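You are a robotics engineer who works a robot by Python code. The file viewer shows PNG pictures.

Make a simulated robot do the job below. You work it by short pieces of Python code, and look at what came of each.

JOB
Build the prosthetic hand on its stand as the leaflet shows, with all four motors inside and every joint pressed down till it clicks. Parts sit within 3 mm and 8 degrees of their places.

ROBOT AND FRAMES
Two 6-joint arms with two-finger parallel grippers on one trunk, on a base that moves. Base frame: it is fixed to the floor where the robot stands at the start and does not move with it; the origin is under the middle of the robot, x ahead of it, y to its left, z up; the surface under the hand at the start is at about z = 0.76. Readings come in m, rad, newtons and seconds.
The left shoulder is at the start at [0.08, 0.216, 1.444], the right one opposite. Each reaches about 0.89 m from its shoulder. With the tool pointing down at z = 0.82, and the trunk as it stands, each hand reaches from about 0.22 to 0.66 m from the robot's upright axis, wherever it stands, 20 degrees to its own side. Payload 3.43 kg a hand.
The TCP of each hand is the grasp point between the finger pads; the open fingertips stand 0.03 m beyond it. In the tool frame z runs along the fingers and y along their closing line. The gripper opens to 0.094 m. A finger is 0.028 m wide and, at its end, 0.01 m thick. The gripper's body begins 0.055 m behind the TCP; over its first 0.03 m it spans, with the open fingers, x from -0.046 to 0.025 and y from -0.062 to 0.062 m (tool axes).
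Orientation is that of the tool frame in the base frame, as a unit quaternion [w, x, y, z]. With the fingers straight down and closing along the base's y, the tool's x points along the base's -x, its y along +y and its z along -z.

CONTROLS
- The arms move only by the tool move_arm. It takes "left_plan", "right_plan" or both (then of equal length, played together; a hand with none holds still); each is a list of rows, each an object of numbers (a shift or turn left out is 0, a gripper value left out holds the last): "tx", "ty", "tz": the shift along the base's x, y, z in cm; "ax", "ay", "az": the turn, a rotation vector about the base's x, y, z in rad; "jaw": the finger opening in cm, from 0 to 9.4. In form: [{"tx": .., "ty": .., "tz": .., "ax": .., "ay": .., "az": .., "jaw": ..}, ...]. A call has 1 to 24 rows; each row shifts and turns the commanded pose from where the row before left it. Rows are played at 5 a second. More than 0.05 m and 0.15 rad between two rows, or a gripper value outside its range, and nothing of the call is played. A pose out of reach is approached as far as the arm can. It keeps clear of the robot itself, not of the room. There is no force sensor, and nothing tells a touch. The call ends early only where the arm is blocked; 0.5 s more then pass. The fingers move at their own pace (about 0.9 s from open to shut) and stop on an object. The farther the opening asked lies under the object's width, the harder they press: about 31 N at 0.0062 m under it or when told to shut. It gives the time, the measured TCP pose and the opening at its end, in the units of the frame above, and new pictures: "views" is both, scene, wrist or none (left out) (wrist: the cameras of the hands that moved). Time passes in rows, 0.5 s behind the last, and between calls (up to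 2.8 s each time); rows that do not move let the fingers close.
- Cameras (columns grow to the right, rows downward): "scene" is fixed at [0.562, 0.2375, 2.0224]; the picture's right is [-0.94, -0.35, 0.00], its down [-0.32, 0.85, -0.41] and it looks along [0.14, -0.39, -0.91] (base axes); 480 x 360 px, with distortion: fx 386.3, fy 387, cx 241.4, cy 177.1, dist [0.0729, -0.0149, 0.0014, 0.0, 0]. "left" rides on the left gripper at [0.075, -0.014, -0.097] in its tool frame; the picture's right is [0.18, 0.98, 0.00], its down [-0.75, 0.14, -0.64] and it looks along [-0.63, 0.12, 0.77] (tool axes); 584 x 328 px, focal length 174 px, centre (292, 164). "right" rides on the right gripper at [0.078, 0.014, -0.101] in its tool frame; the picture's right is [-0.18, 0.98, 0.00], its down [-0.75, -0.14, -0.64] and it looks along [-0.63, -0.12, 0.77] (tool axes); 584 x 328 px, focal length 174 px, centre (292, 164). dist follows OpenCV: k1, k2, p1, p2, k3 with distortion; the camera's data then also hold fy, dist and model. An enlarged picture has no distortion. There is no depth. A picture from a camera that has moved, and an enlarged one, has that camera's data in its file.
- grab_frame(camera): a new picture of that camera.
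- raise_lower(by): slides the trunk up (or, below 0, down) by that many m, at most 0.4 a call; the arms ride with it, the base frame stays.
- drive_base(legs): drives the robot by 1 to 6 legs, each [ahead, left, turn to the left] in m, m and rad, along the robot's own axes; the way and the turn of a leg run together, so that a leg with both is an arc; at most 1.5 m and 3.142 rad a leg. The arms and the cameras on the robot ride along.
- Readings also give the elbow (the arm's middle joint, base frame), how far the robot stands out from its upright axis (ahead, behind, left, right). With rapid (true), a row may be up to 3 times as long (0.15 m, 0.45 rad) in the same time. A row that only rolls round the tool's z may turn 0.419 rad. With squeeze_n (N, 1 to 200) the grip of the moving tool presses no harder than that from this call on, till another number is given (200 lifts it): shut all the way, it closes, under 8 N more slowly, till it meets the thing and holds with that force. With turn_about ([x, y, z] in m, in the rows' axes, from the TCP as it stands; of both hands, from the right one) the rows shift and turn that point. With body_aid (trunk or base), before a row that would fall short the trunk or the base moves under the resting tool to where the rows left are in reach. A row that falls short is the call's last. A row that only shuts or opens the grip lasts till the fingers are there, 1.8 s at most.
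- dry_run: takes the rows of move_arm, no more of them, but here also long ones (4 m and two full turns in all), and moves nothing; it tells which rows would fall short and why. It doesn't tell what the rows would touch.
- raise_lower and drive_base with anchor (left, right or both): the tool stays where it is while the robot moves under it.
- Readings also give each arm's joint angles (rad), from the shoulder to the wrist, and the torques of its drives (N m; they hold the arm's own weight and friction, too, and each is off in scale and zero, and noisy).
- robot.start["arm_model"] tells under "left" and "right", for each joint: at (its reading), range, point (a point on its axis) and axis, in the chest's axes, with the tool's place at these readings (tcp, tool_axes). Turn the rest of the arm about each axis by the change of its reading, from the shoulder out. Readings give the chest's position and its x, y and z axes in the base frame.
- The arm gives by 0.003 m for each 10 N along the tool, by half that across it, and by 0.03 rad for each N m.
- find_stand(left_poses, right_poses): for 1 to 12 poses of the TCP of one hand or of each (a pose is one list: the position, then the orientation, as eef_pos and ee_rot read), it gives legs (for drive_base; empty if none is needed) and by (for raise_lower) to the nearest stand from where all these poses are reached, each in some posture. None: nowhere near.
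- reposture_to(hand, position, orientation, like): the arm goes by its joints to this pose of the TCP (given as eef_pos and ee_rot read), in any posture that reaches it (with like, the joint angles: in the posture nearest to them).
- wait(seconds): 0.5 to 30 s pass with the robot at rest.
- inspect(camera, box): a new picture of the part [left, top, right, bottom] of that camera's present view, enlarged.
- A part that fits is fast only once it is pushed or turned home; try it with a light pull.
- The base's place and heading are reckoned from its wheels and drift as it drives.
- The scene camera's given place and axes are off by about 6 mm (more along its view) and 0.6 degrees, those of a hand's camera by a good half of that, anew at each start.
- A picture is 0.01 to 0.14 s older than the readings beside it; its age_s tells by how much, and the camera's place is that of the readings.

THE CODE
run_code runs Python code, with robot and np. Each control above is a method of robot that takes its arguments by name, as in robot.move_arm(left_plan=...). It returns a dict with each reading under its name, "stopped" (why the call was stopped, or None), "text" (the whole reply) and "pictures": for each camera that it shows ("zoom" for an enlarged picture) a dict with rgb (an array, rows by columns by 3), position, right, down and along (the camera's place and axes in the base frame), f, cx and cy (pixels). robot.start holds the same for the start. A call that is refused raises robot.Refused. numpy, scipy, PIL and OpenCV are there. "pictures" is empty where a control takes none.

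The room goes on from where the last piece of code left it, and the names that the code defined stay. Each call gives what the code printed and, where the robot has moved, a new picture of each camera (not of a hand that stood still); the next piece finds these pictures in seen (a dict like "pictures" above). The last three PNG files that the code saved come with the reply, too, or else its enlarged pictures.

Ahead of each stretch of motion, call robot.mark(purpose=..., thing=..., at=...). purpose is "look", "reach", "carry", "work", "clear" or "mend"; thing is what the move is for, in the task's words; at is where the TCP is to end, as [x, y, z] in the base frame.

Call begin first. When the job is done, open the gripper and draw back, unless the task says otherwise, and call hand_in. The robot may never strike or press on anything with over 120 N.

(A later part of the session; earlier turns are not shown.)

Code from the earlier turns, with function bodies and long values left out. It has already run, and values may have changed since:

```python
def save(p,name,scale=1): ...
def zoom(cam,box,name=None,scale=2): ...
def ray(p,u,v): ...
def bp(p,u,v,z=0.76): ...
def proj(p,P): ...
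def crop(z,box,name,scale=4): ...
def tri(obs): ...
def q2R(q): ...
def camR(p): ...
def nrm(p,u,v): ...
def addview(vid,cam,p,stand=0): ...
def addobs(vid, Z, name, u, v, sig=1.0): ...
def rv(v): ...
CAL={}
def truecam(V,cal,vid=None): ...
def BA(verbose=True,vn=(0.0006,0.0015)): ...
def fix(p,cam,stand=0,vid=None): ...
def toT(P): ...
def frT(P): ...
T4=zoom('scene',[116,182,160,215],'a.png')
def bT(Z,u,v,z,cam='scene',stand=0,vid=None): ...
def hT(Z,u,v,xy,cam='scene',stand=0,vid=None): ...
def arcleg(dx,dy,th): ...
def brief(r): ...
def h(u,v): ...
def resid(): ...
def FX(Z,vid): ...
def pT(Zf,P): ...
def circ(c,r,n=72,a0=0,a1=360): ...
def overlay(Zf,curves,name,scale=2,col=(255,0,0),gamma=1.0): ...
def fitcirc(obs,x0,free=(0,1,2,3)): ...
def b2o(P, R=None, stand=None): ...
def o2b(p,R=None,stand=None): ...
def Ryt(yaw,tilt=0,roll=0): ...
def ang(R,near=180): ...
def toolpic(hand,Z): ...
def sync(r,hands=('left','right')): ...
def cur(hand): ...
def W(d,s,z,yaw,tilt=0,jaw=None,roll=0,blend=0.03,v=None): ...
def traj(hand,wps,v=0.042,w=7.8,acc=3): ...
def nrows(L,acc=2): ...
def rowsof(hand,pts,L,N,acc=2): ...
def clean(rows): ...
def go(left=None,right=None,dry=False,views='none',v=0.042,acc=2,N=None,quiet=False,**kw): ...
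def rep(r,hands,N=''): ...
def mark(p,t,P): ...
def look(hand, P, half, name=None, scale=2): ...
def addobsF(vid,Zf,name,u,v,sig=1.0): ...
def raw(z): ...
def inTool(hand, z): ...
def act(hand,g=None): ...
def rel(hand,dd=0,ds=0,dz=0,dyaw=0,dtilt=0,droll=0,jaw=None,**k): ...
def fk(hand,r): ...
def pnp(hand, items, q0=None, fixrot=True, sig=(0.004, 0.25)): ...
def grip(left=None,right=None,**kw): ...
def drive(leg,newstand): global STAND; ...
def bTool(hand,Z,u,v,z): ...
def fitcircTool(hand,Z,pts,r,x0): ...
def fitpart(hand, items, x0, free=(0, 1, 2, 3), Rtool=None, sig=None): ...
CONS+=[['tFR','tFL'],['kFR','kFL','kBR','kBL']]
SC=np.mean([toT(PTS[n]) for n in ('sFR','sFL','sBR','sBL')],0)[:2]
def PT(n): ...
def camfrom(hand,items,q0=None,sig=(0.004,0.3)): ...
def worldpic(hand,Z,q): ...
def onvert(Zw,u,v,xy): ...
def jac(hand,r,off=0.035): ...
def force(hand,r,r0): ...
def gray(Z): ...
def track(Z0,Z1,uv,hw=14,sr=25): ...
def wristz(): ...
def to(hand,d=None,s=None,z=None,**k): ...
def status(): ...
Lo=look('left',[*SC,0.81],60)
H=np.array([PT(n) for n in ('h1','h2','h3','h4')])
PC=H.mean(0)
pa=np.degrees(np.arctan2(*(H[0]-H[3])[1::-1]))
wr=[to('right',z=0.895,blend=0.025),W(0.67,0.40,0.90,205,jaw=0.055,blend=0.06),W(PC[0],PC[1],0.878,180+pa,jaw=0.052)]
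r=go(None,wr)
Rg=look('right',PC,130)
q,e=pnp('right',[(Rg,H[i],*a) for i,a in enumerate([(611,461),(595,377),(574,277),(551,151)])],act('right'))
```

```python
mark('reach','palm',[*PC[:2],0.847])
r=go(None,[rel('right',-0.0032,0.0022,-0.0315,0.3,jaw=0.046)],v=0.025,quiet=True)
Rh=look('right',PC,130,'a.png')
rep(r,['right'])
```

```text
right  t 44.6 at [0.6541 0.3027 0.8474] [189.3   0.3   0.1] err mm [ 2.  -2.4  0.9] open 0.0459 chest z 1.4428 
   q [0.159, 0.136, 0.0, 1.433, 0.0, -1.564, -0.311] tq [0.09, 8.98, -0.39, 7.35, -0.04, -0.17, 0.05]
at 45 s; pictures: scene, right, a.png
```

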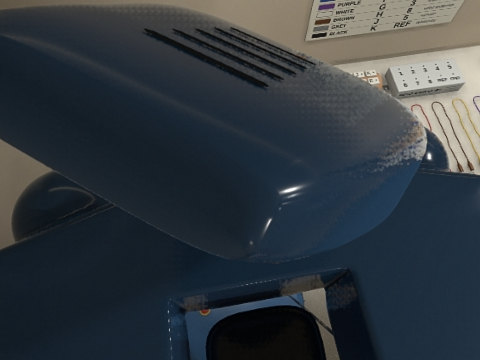

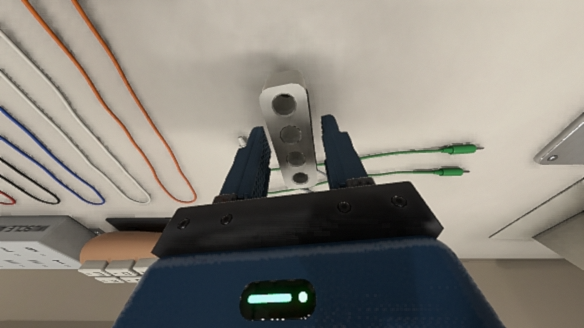

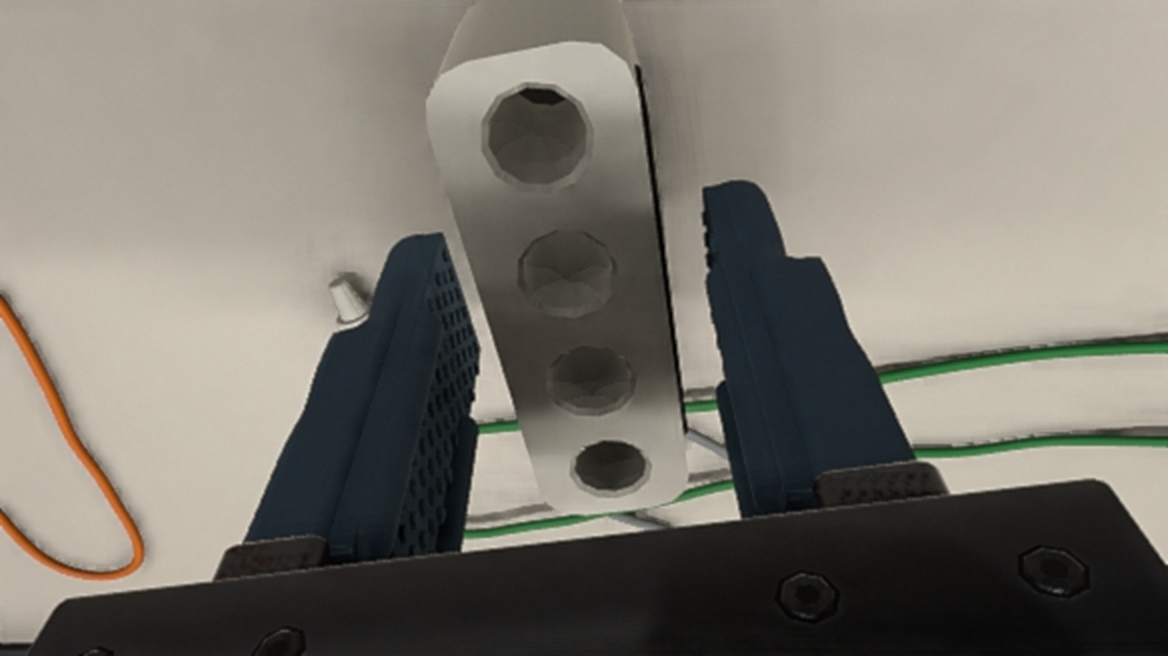

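```python
r=grip(right=0)
mark('carry','palm',[*SC,0.936])
wr=[to('right',z=0.92,blend=0.04),W(0.675,0.47,0.962,225,blend=0.08),W(0.682,0.690,0.962,269,blend=0.02),W(0.682,0.690,0.938,270.3)]
go(None,wr,dry=True)
r=go(None,wr)
Ri=look('right',[*SC,0.88],150,'a.png');Lq=zoom('left',[10,120,240,260],'b.png')
```

```text
right opening 0.0297 t 45.2 None
15 rows; every row is in reach
right 15 t 48.7 at [0.681  0.6894 0.9382] [269.9   0.2  -0.2] err mm [-1.  -0.6  0.2] open 0.0297 chest z 1.4428 
   q [-0.644, 0.539, 0.0, 1.124, 0.003, -1.665, -0.913] tq [0.21, 17.19, -0.29, 7.7, -0.05, -0.02, 0.1]
at 49 s; pictures: scene, right, a.png, b.png
```

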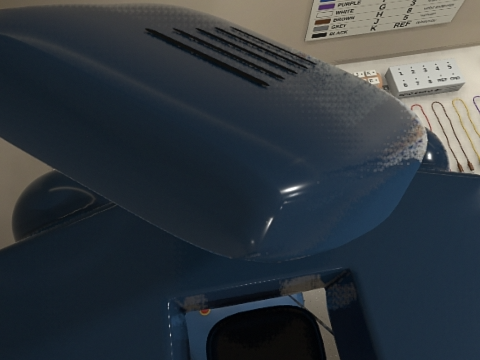

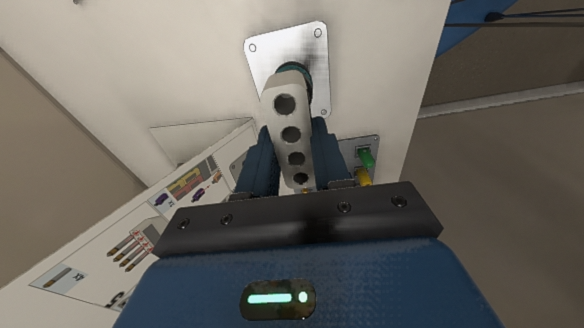

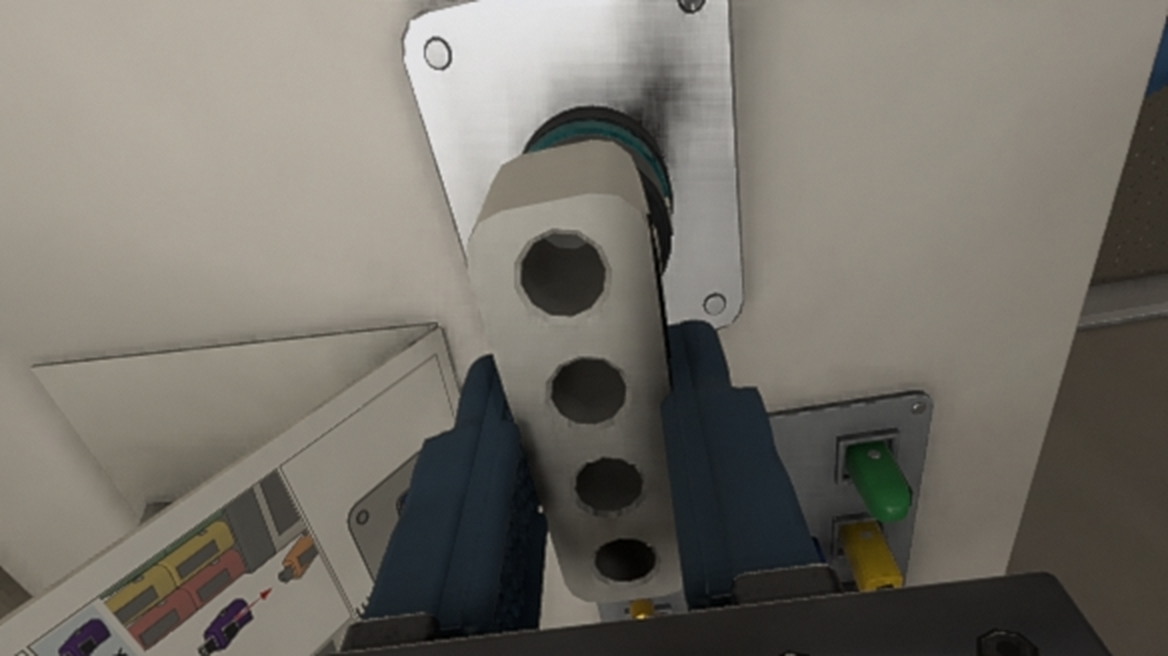

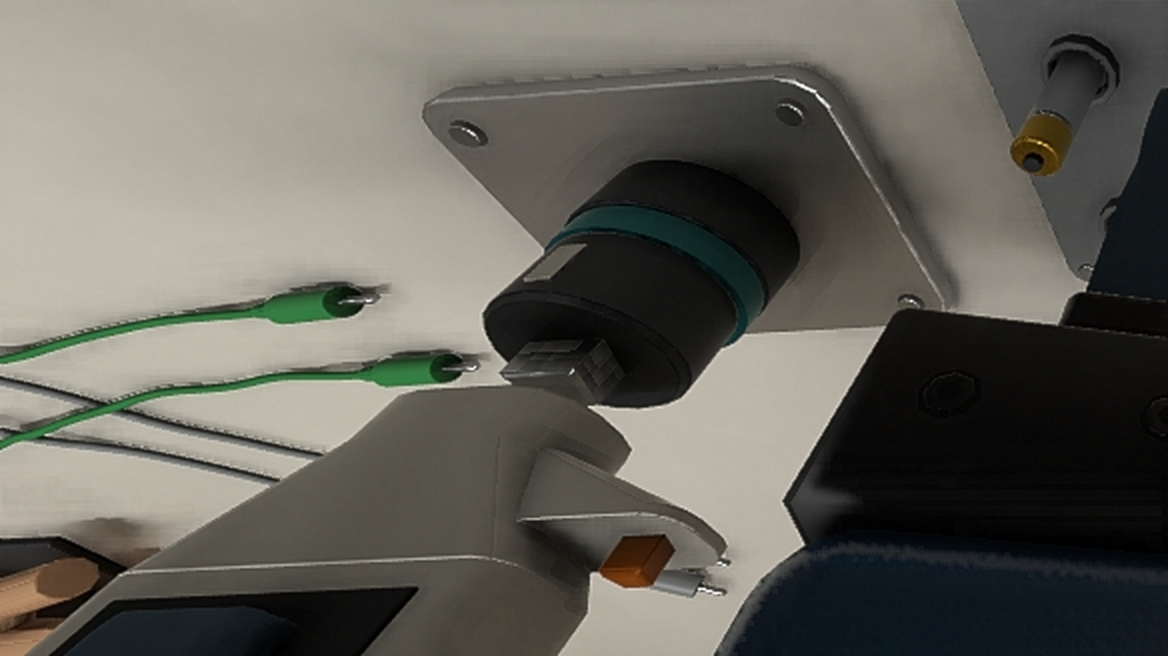

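```python
Ri2=zoom('right',[225,15,405,125],'a.png')
HP=0.0224
HL=[(0,(1.5-i)*HP,0) for i in range(4)]  # h1 (thumb side) .. h4
x,e=fitpart('right',[(Ri,HL[i],*a) for i,a in enumerate([(625,561),(609,486),(588,391),(562,273)])],[0,0,-0.012,0],Rtool=Ryt(270));print('palm top in tool',x,e)
PALMX=x
```

```text
palm top in tool [-0.0001 -0.001  -0.0111  0.1084] 0.5
at 49 s; pictures: a.png
```

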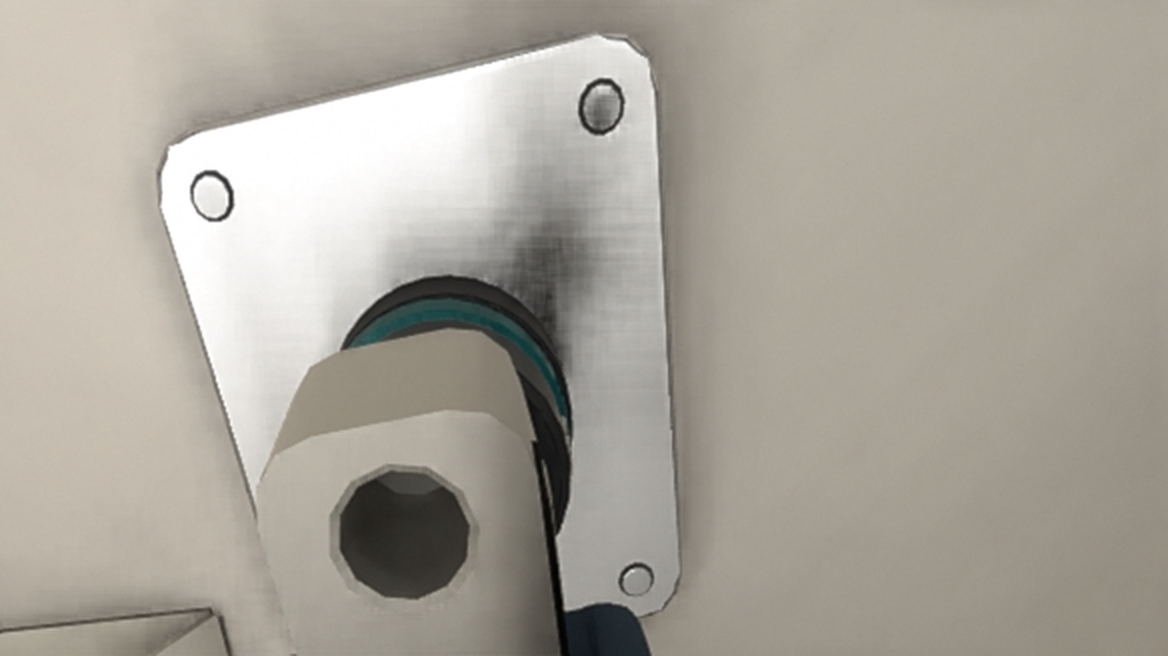

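```python
q,e=pnp('right',[(Ri2,PT('sBR'),211,196),(Ri2,PT('sFR'),602,106),(Ri2,PT('sFL'),636,580),(Ri,PT('tFR'),917,407),(Ri,PT('vGt'),874,454)],act('right'));print(q,e,cur('right'))
def partat(q,x,R0,dz=0): return q[:3]+Ryt(*q[3:6])@R0.T@(np.array(x[:3])+[0,0,dz])
print('top',partat(q,PALMX,Ryt(270)),'foot',partat(q,PALMX,Ryt(270),-0.0785),SC)
ql,e=pnp('left',[(Lq,PT(n),*a) for n,a in [('sFR',(464,135)),('sFL',(789,113)),('mC',(1033,163)),('g1',(378,297)),('g2',(477,367))]]);Lw=worldpic('left',Lq,ql);print(ql,e)
print('wrist peg FL',onvert(Lw,580,372,PT('pFL')[:2]))
```

```text
[  0.6821   0.6888   0.9384 269.8604   0.2694  -0.1465] 0.5 [  0.682   0.69    0.938 270.3     0.      0.      0.   ]
top [0.682  0.6878 0.9272] foot [0.6818 0.6882 0.8487] [0.6839 0.6867]
[  0.6014   0.9185   0.8726 165.0515  -0.0887  -0.0368] 1.0
wrist peg FL [0.6777 0.698  0.8336]
at 49 s; pictures: none, as the robot has not moved
```

```python
r0=r
mark('carry','palm',[*SC,0.913])
r=go(None,[rel('right',0.0021,-0.0015,-0.008,blend=0.003),rel('right',0.0021,-0.0015,-0.019)],v=0.008,acc=1,quiet=True)
def st(hand,r,r0):
    F=force(hand,r,r0);print('cmd',cur(hand)[:3],'read',o2b(np.array(r[hand+'_eef_pos'])),'F',np.round(F,1),'open',r[hand+'_opening'],r[hand+'_joint torques']);return F
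F=st('right',r,r0)
Lq2=zoom('left',[10,120,240,260],'b.png')
```

```text
cmd [0.6841 0.6885 0.919 ] read [0.6846 0.6869 0.9232] F [-2.2 -0.5  7.8] open 0.0297 [0.91, 13.8, -0.34, 6.0, -0.24, 0.48, 0.05]
at 50 s; pictures: scene, right, b.png
```

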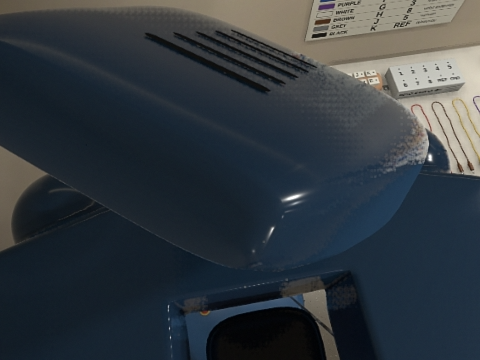

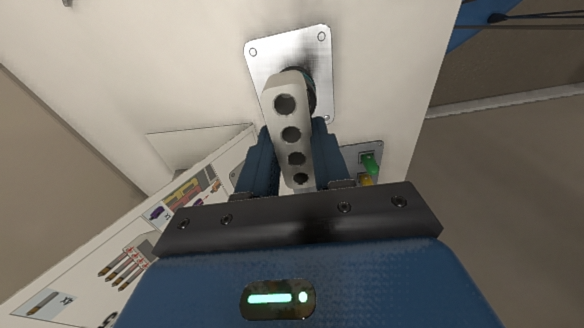

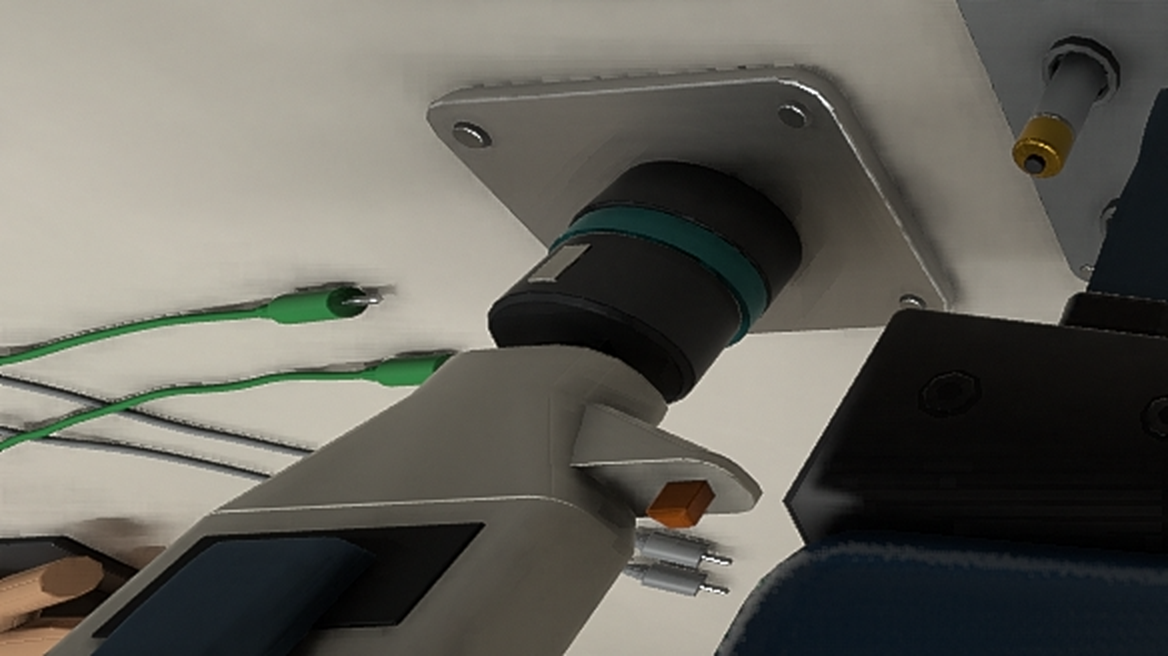

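```python
Ri3=zoom('right',[225,15,405,125],'a.png')
Ri4=zoom('right',[230,70,420,200],'b.png')
Lq3=look('left',[*SC,0.835],45);overlay(Lq3,[],'c.png',gamma=0.55);
```

```text
at 50 s; pictures: a.png, b.png, c.png
```

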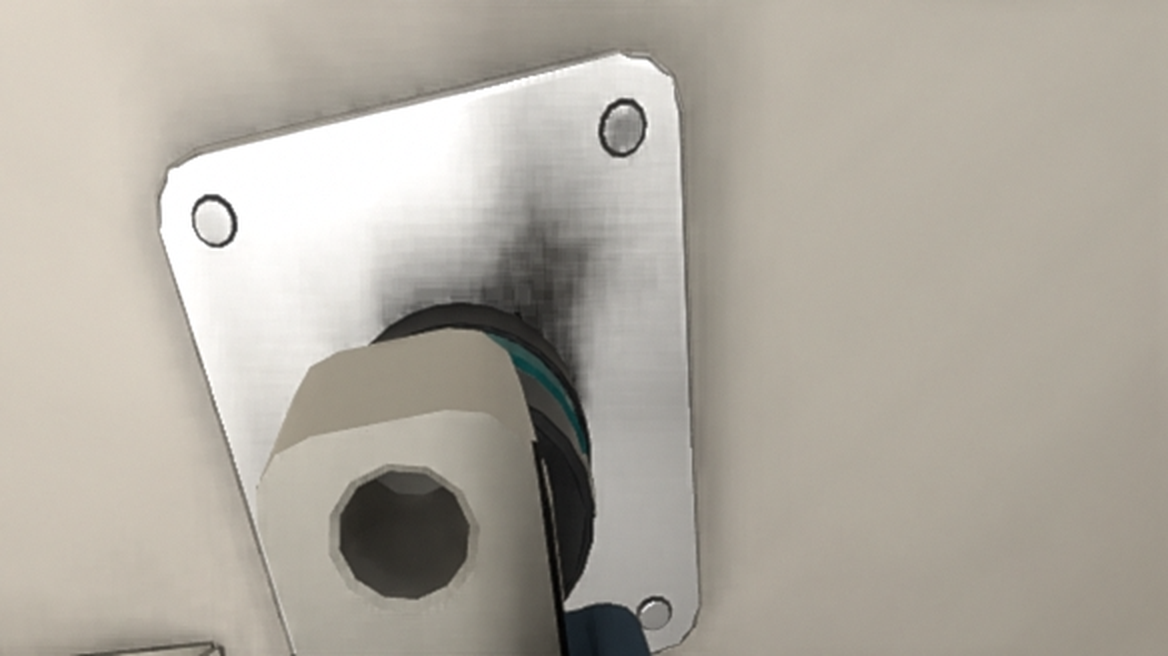

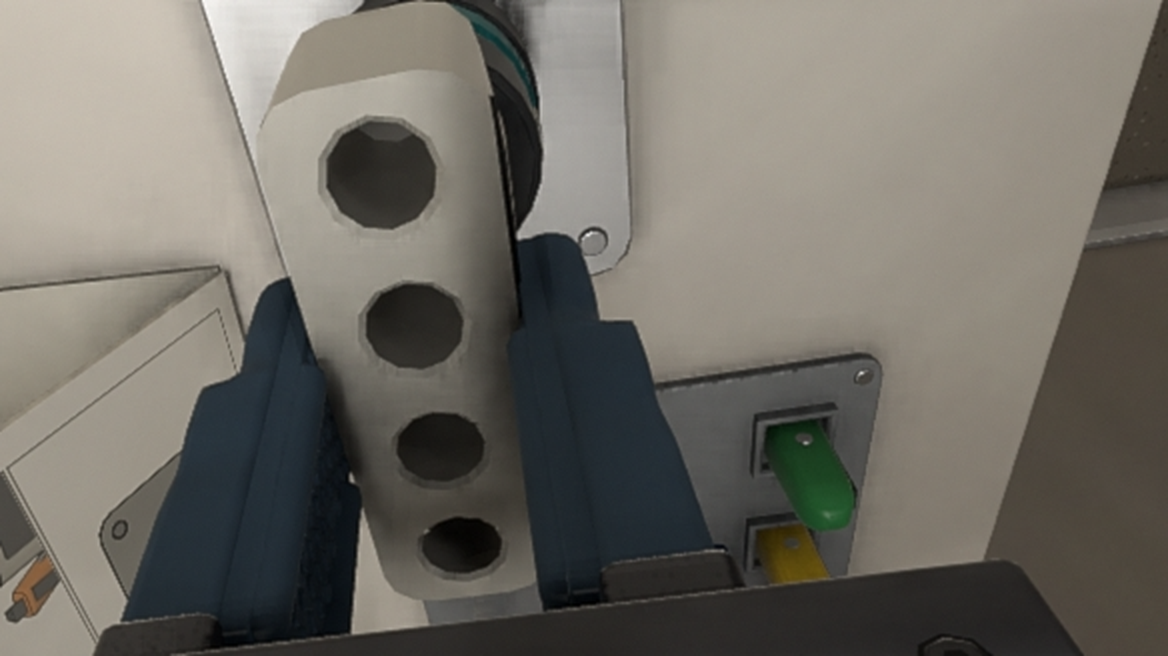

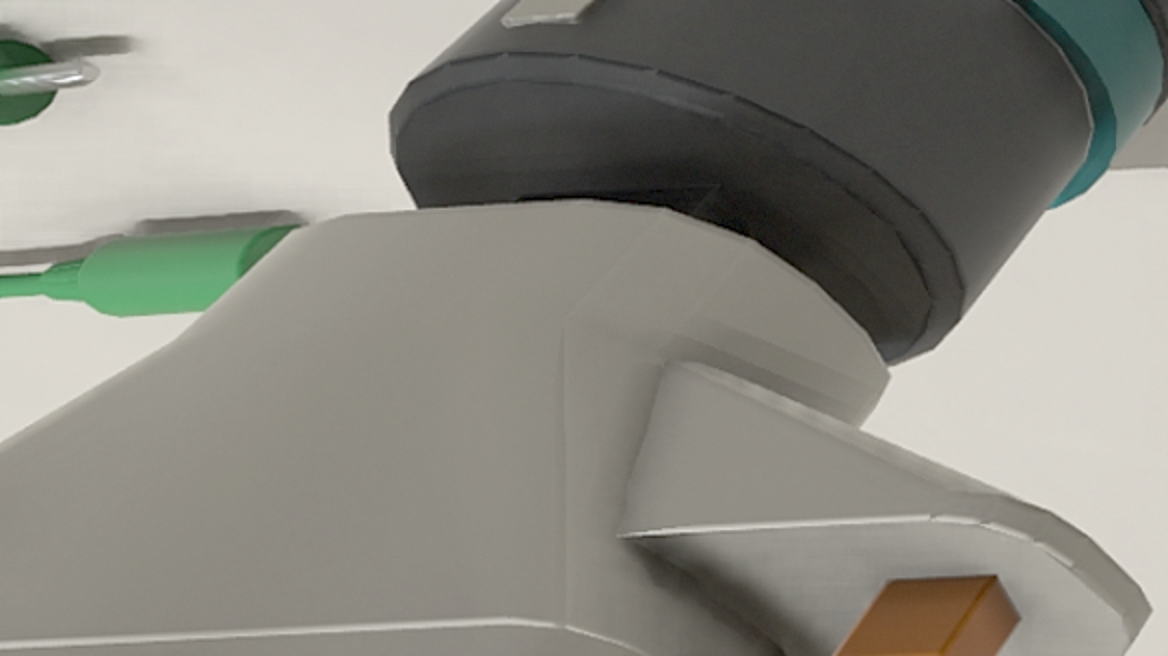

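```python
q,e=pnp('right',[(Ri3,PT('sBR'),213,221),(Ri3,PT('sFR'),623,128),(Ri3,PT('sFL'),655,613),(Ri4,PT('tFR'),863,377),(Ri4,PT('vGt'),804,439)],act('right'));print(q,e,cur('right'))
print('top',partat(q,PALMX,Ryt(270)),'foot',partat(q,PALMX,Ryt(270),-0.0785),SC)
# wrist piece's rim as it really sits
ql,e=pnp('left',[(Lq2,PT(n),*a) for n,a in [('sFR',(468,136)),('sFL',(791,115)),('mC',(1035,165)),('g1',(381,298))]]);Lw=worldpic('left',Lq3,ql);print(ql,e)
Rw=worldpic('right',Ri3,q)
print(fitcirc([(Lw,[(389,125),(440,68),(505,53),(580,55),(655,69),(740,97),(900,212),(960,290),(935,348)]),(Rw,[(594,515),(590,560),(575,590),(580,462)])],[.684,.687,.821,.026]))
print('peg base FL',onvert(Lw,718,185,(0.6762,0.6975)),'FR',onvert(Lw,517,198,(0.6762,0.6759)))
pts=[(302,226),(345,215),(585,199),(665,210),(750,240),(820,290),(865,335),(890,378)]
for z in (0.834,0.837): print(z,[np.round((toT(bp(Lw,*h(*a),z))[:2]-SC)*1000,1).tolist() for a in pts])
```

```text
[  0.6848   0.6859   0.9228 269.8445   0.2215  -0.2876] 0.6 [  0.6841   0.6885   0.919  270.3      0.       0.       0.    ]
top [0.6847 0.6849 0.9116] foot [0.6843 0.6852 0.8331] [0.6839 0.6867]
[  0.6005   0.9185   0.8727 165.0243   0.0307   0.0022] 0.4
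(array([0.6833, 0.6872, 0.8214, 0.0254]), np.float64(0.54))
peg base FL [0.6761 0.6974 0.823 ] FR [0.6762 0.6759 0.8232]
0.834 [[-16.7, -16.8], [-17.9, -11.4], [-18.3, 13.1], [-16.2, 19.6], [-11.3, 24.7], [-3.5, 26.6], [3.7, 26.5], [10.7, 24.5]]
0.837 [[-19.9, -11.4], [-21.0, -6.1], [-21.4, 17.9], [-19.4, 24.2], [-14.6, 29.3], [-7.0, 31.0], [0.1, 31.0], [6.9, 29.0]]
at 50 s; pictures: none, as the robot has not moved
```

```python
r=go(None,[rel('right',-0.0007,0.002,0.0015)],quiet=True,N=1);F=st('right',r,r0)
def palmpose():
    A=zoom('right',[225,15,405,125]);B=zoom('right',[230,70,420,200])
    it=[(A,PT('sBR'),*track(Ri3,A,(213,221),16)),(A,PT('sFR'),*track(Ri3,A,(623,128),16)),(B,PT('tFR'),*track(Ri4,B,(863,377),10)),(B,PT('vGt'),*track(Ri4,B,(804,439),10))]
    q,e=pnp('right',it,act('right'));f=partat(q,PALMX,Ryt(270),-0.0785);print(q,e,'foot',f);save(A,'a.png',1);return f
f=palmpose()
```

```text
cmd [0.6834 0.6905 0.9205] read [0.6839 0.6868 0.9192] F [-1.6 -0.1 -0.3] open 0.0297 [0.63, 18.06, -0.3, 8.15, -0.28, 0.3, 0.03]
[  0.6846   0.687    0.919  269.7574   0.0523  -0.3884] 0.2 foot [0.6839 0.686  0.8294]
at 50 s; pictures: scene, right, a.png
```

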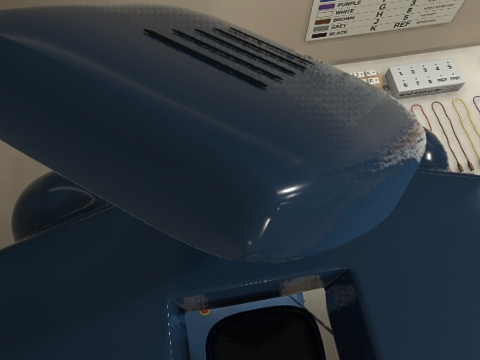

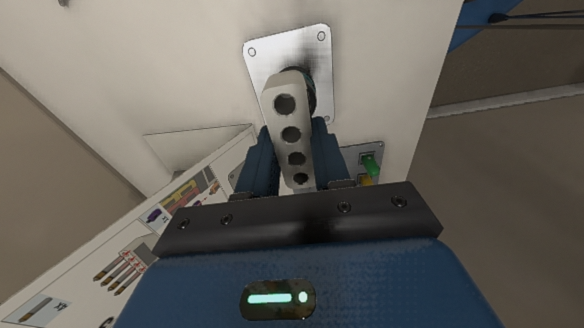

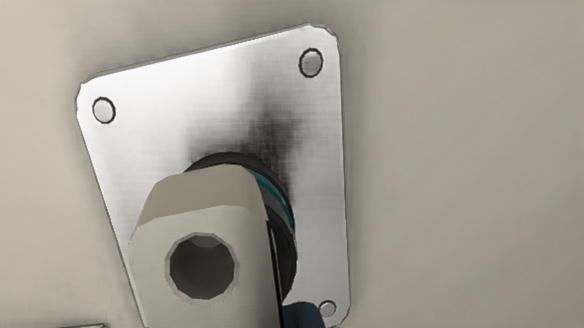

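```python
mark('work','palm',[*SC,0.912])
r=go(None,[rel('right',-0.0003,0,-0.0075,blend=0.002),rel('right',-0.0028,-0.0008,-0.0215)],v=0.006,acc=1,quiet=True);F=st('right',r,r0);f=palmpose()
Lq4=look('left',[*SC,0.835],45);overlay(Lq4,[],'c.png',gamma=0.55);
```

```text
cmd [0.6806 0.6897 0.899 ] read [0.6822 0.6871 0.9133] F [-1.3 -4.9 28.4] open 0.0297 [-2.33, 4.16, -0.4, -0.31, 0.52, 0.91, -0.11]
[  0.6835   0.6869   0.9126 269.9016   0.2721   0.1603] 0.3 foot [0.6837 0.6863 0.823 ]
at 51 s; pictures: scene, right, a.png, c.png
```

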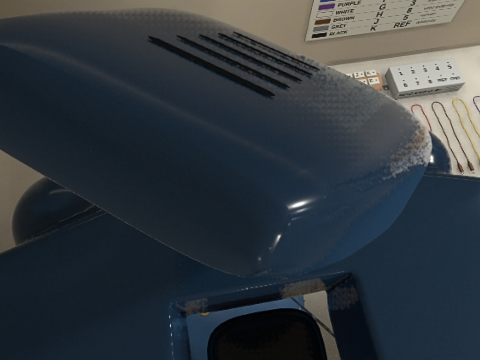

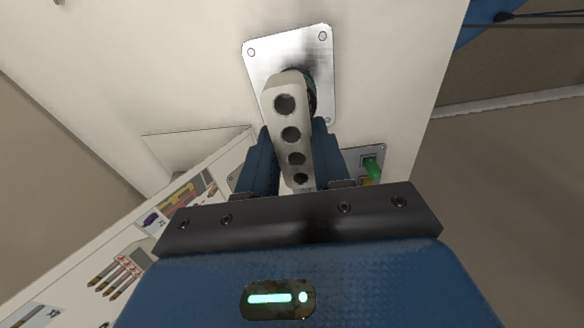

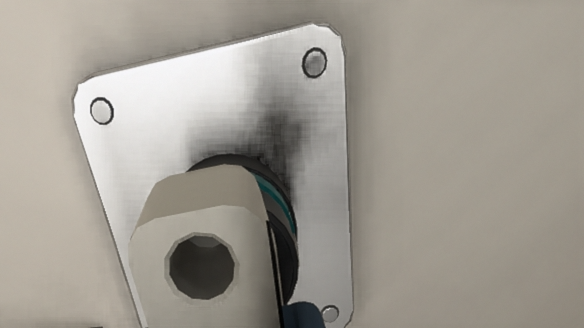

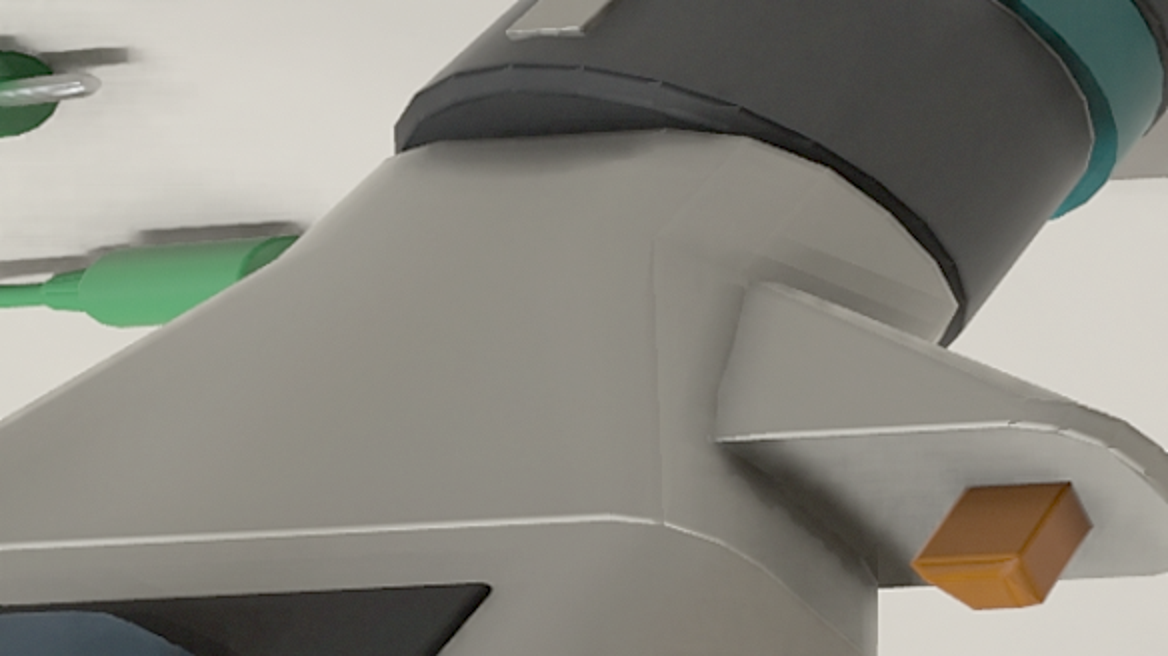

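```python
# depth of the motor holes, from the floor's far edge in the last picture
o,d=ray(inTool('right',Ri4),*h(388,141));R0_=Ryt(270);o=R0_@o;d=R0_@d;c=PALMX[:3]+np.array(HL[3])
for rr in (0.0068,0.0072):
    a=d[:2]@d[:2];b=2*d[:2]@(o-c)[:2];cc=(o-c)[:2]@(o-c)[:2]-rr**2;t=(-b+np.sqrt(b*b-4*a*cc))/(2*a);print('depth',(o+t*d-c))
print([np.round((Ryt(270)@bTool('right',Ri4,*a,0.0111)-c)*1000,1) for a in [(318,175),(442,175),(326,175),(436,175)]])
mark('clear','palm',[0.62,0.42,0.96])
r=go(None,[to('right',0.6829,0.6900,0.9105)],v=0.005,acc=1,quiet=True);F=st('right',r,r0)
r=grip(right=0.05)
M={k:PT('m'+k) for k in 'ABCD'};print(M)
wr=[to('right',z=0.965,blend=0.025),W(0.62,0.42,0.965,195)]
wl=[W(0.625,0.85,0.87,110,jaw=0.034,blend=0.03),W(*M['C'][:2],0.853,90,jaw=0.032)]
go(wl,wr,dry=True)
mark('reach','motor',[*M['C'][:2],0.853])
r=go(wl,wr)
Lr=look('left',M['C'],70);overlay(Lr,[M[k][None] for k in M]+[circ(M['C']-[0,0,.003],0.0063,24),circ([*M['C'][:2],0.761],0.0063,24)],'a.png')
Rj=look('right',[*SC,0.86],95);overlay(Rj,[circ([SC[0],SC[1]+x[1],0.9015],0.0075,24) for x in HL]+[PT(n)[None] for n in ('sFR','sFL','sBR','sBL')],'b.png');
```

```text
depth [ 0.0015  0.0066 -0.0308]
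depth [ 0.0016  0.007  -0.0319]
[array([ 7.8, -1.2,  0. ]), array([-7.6,  1.6,  0. ]), array([ 6.8, -1. ,  0. ]), array([-6.8,  1.5,  0. ])]
cmd [0.6829 0.69   0.9105] read [0.6825 0.6871 0.9133] F [-1.  -2.2  3.1] open 0.0297 [-0.62, 16.93, -0.35, 7.13, 0.19, 0.49, -0.16]
right opening 0.0497 t 53.8 None
{'A': array([0.6942, 0.8314, 0.8107]), 'B': array([0.6943, 0.8842, 0.8108]), 'C': array([0.6342, 0.8317, 0.8108]), 'D': array([0.6344, 1.0421, 0.8108])}
13 rows; every row is in reach
left 13 t 56.9 at [0.6344 0.8279 0.8505] [90.  -0.1  0.1] err mm [ 0.2 -3.8 -2.5] open 0.0328 chest z 1.4433 
   q [0.077, 0.082, 0.0, 1.515, -0.003, -1.597, -1.658] tq [-0.18, 8.21, 0.1, 9.51, -0.06, 0.07, 0.0]
right 13 t 56.9 at [0.62   0.4159 0.9646] [194.6   0.4  -0.2] err mm [ 0.  -4.1 -0.4] open 0.0497 chest z 1.4433 
   q [-0.133, 0.065, 0.0, 1.894, 0.005, -1.951, -0.113] tq [0.33, 8.38, -0.24, 7.28, 0.03, -0.13, 0.1]
at 57 s; pictures: scene, right, left, a.png, b.png
```

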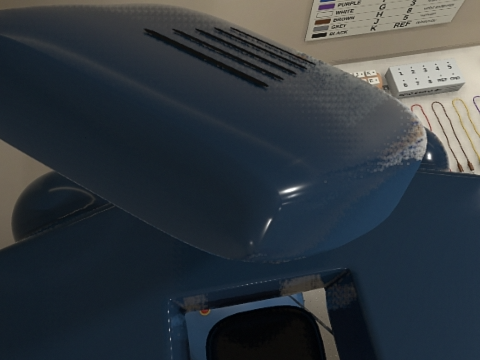

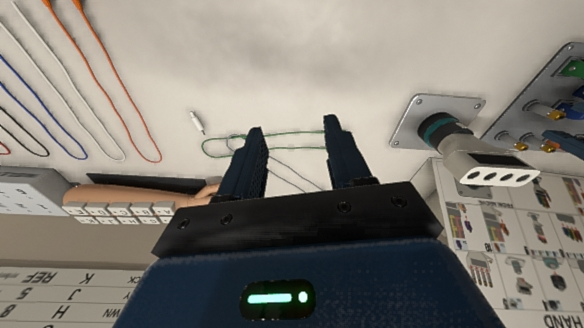

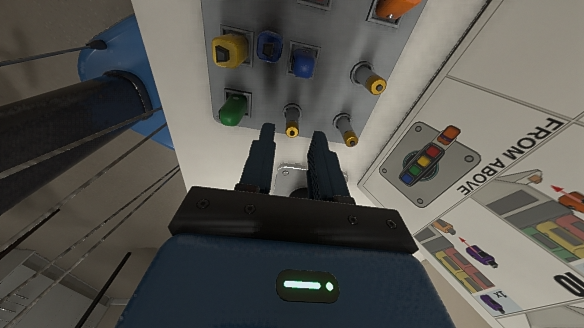

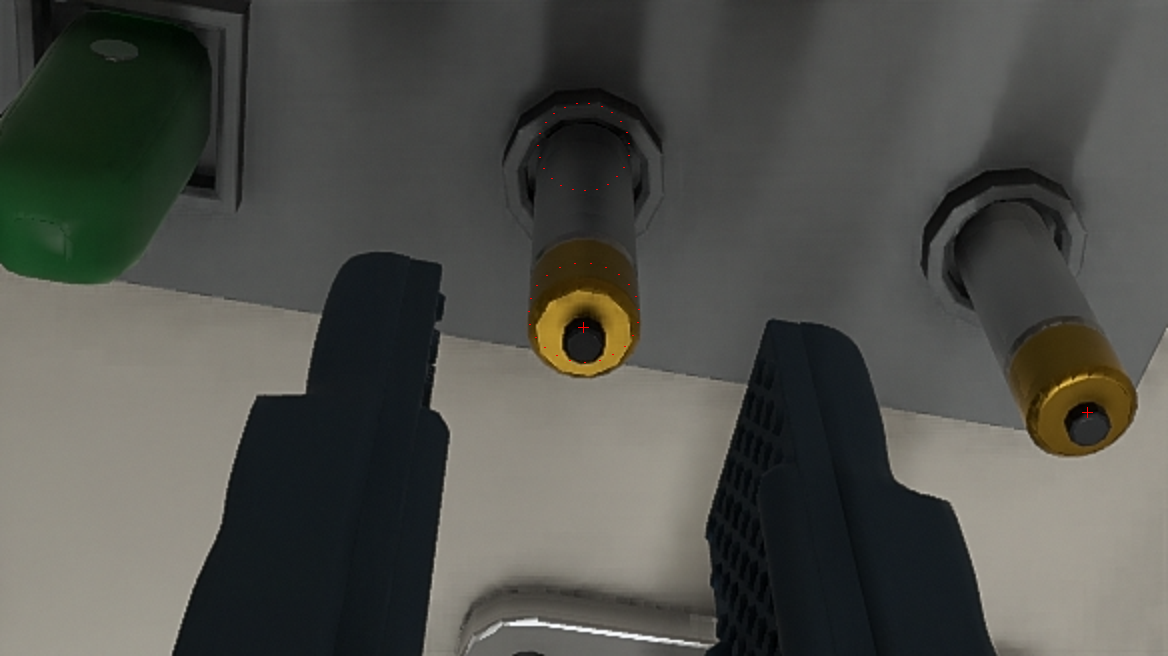

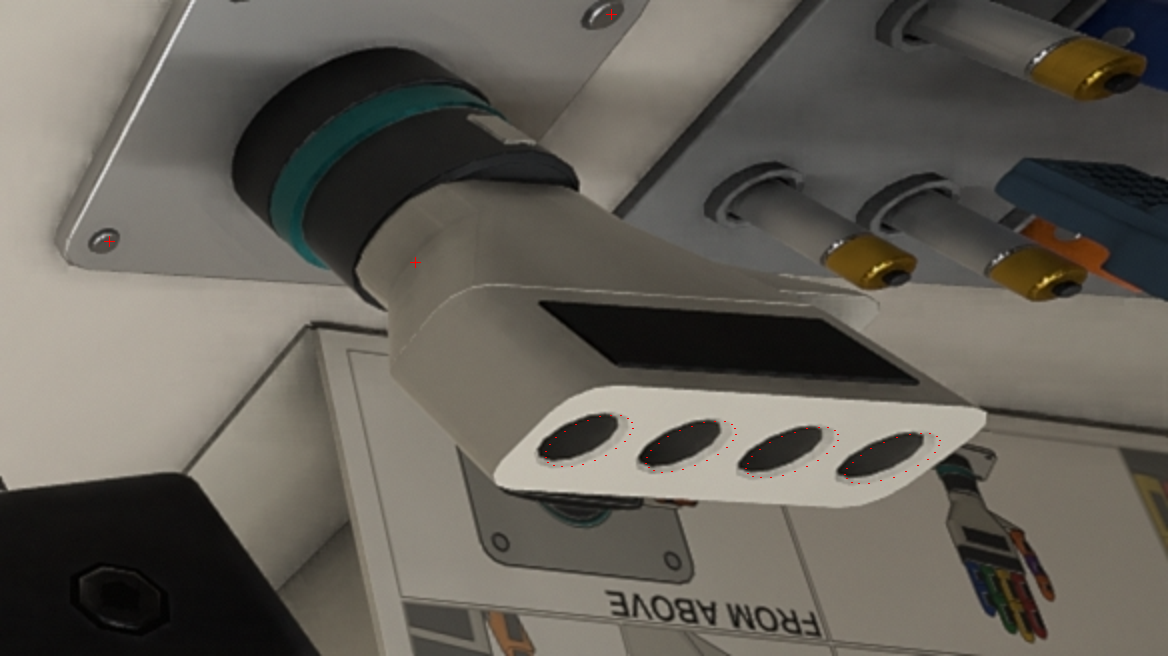

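```python
Lr2=zoom('left',[190,20,410,180],'a.png')
Rj2=zoom('right',[385,35,584,195],'b.png')
Lr3=zoom('left',[205,20,330,90]);overlay(fix(Lr3,'left',2),[],'c.png',gamma=0.6);
```

```text
at 57 s; pictures: a.png, b.png, c.png
```

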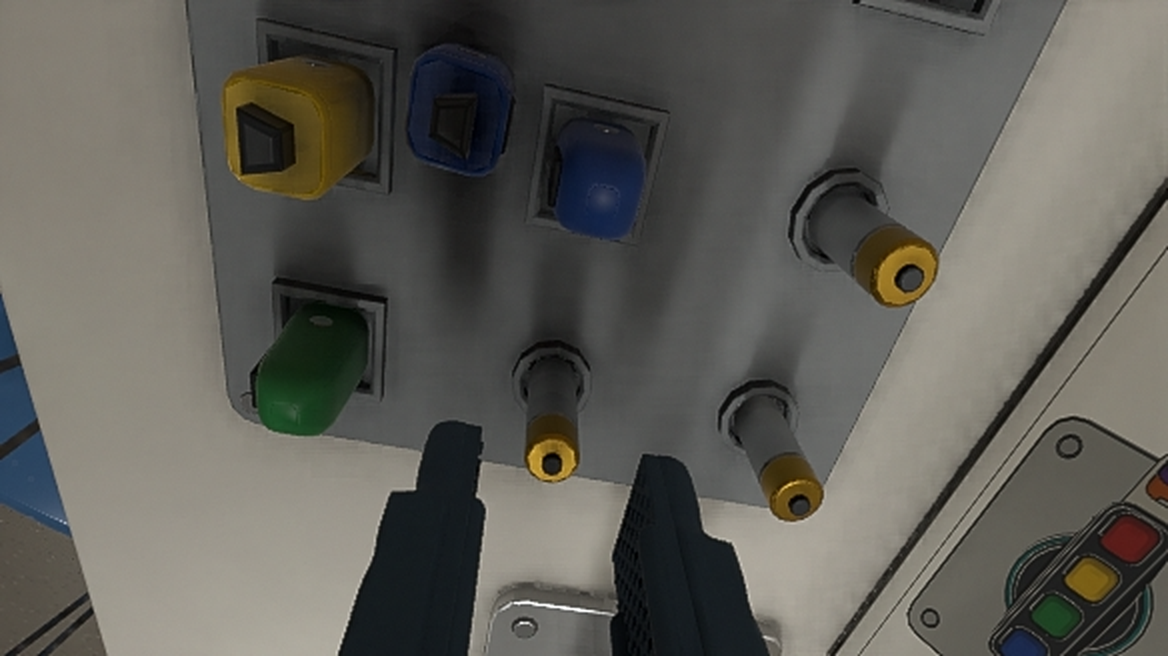

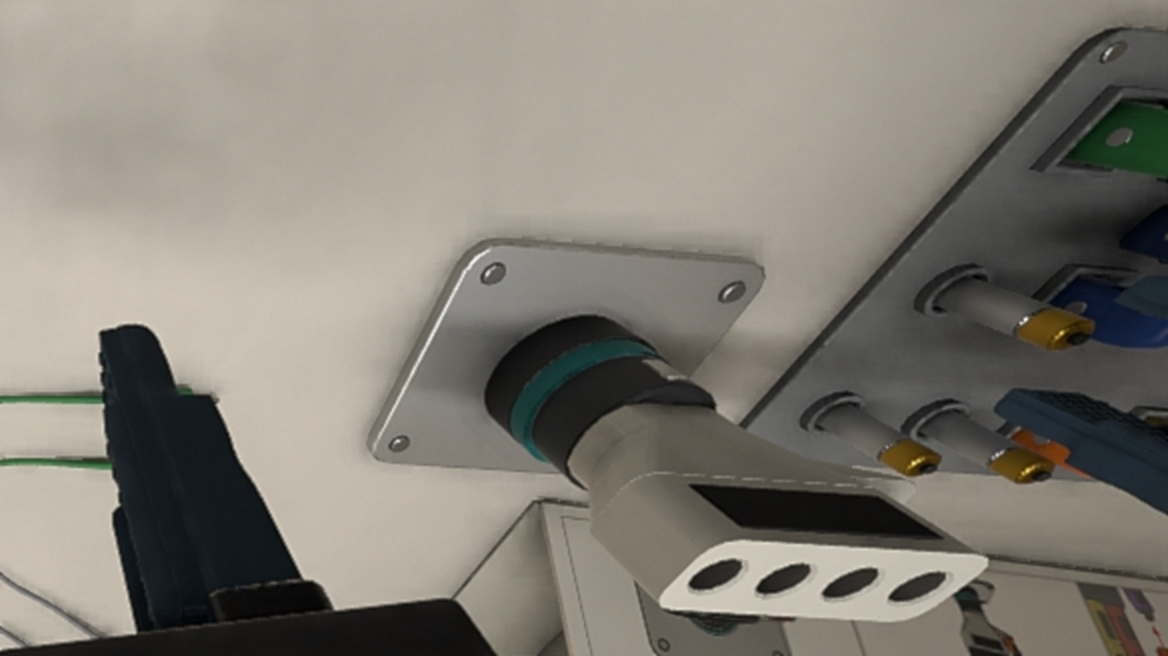

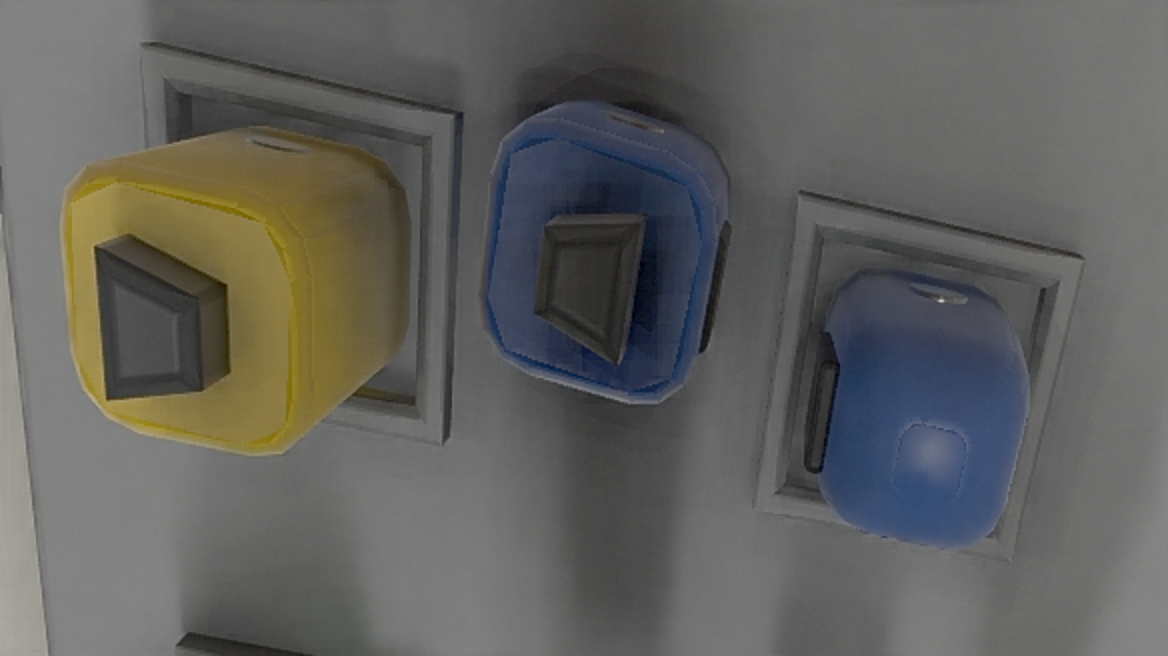

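```python
addview('LE','left',Lr['raw'],2);addview('RE','right',Rj['raw'],2)
addobs('LE',Lr,'mC',584,343,1);addobs('LE',Lr,'mA',1087,426,1);addobs('LE',Lr2,'mB',909,279,.7);addobs('LE',Lr2,'sFL',524,628,.7)
for n,a in [('sFR',(494,274)),('sFL',(734,293)),('sBR',(400,444)),('tFR',(1114,54)),('vGt',(1119,137))]: addobs('RE',Rj2,n,*a,0.7)
for n,a in [('mA',(900,279)),('mB',(1070,290)),('mC',(1126,83))]: addobs('RE',Rj,n,*a,1.5)
for n,a,b in [('YFL',(96,246),(320,403)),('YFR',(107,399),(385,397)),('YBL',(198,297),(331,366)),('YBR',(203,390),(368,363)),('B1',(645,222),(284,227)),('B2',(618,366),(349,221)),('B3',(545,226),(300,264)),('B4',(534,313),(337,260))]:
    addobs('LE',Lr3,n,*a,2);addobs('S',T4,n,*b,2)
CONS+=[['YFL','YFR','YBL','YBR'],['B1','B2','B3','B4']]
sdP=BA(verbose=False,vn=(0.0012,0.002));print(CAL['left']*1000,CAL['right']*1000,CAL[('b',2)])
SC=np.mean([PT(n) for n in ('sFR','sFL','sBR','sBL')],0)[:2];print(SC,PT('sFR'),PT('tFR'))
for n in ['mA','mB','mC','mD','YFL','YFR','YBL','YBR','B1','B2','B3','B4']: print(n,PT(n))
Rjw=FX(raw(Rj),'RE');Lrw=FX(raw(Lr),'LE')
print('holes',[onvert(Rjw,*a,(SC[0],SC[1]+x[1])) for a,x in zip([(881,458),(782,452),(681,446),(579,440)],HL)])
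print('cap top',onvert(Lrw,584,331,PT('mC')[:2]),onvert(Rjw,888,275,PT('mA')[:2]),onvert(Rjw,1057,286,PT('mB')[:2]),'cap foot',onvert(Rjw,846,251,PT('mA')[:2]))
print('dia',np.linalg.norm(bp(Lrw,*h(528,325),0.807)-bp(Lrw,*h(640,325),0.807)))
qL,e=pnp('left',[(Lr,PT('mC'),584,343),(Lr,PT('mA'),1087,426),(Lr2,PT('mB'),909,279),(Lr2,PT('sFL'),524,628)],act('left'));print(qL,e,cur('left'))
```

```text
[-1.158  -2.6851 -9.6365 -0.6122 -0.1782  1.1684] [-0.2119  0.2937  3.6582 -3.3302 -5.2218 -5.9377] [ 0.0108 -0.0024  0.0227]
[0.6838 0.6868] [0.6413 0.6345 0.7666] [0.5513 0.8089 0.7635]
mA [0.6939 0.8315 0.8113]
mB [0.6939 0.8839 0.8113]
mC [0.634  0.8317 0.8114]
mD [0.6343 1.0419 0.8113]
YFL [0.571  0.8891 0.8144]
YFR [0.5709 0.8793 0.8144]
YBL [0.5779 0.8872 0.8143]
YBR [0.5779 0.8812 0.8143]
B1 [0.6084 0.8963 0.8007]
B2 [0.6075 0.8862 0.8007]
B3 [0.6009 0.8945 0.8007]
B4 [0.6006 0.8886 0.8007]
holes [array([0.684 , 0.7203, 0.9013]), array([0.6839, 0.6979, 0.9013]), array([0.6839, 0.6755, 0.9013]), array([0.6839, 0.6531, 0.9012])]
cap top [0.6341 0.8317 0.8089] [0.6944 0.8313 0.8089] [0.6945 0.8838 0.8087] cap foot [0.6944 0.8313 0.7966]
dia 0.012788589115474112
[ 0.6343  0.8303  0.8516 90.0577 -0.0802  0.0222] 0.2 [ 0.634   0.8321  0.853  90.0113  0.      0.      0.032 ]
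at 57 s; pictures: none, as the robot has not moved
```

```python
M={k:PT('m'+k) for k in 'ABCD'};ZP=0.9013
HOLE=[np.array([SC[0]+0.0001,SC[1]-0.0001+x[1],ZP]) for x in HL]
mark('reach','motor',[*M['C'][:2],0.832])
r=go([rel('left',-0.0003,0.0014,-0.0196,jaw=0.026)],v=0.02,quiet=True);r0=r
r=grip(left=0)
rep(r,['left'])
Ls=look('left',M['C'],45,'a.png');Ls2=zoom('left',[190,20,410,180],'b.png')
```

```text
left opening 0.0113 t 58.7 None
left  t 58.7 at [0.6346 0.8301 0.8315] [89.9 -0.  -0.4] err mm [ 0.9 -3.4 -1.9] open 0.0113 chest z 1.4433 
   q [0.082, 0.086, 0.0, 1.449, -0.002, -1.529, -1.663] tq [0.01, 8.5, 0.28, 9.6, -0.09, 0.06, -0.06]
at 59 s; pictures: scene, left, a.png, b.png
```

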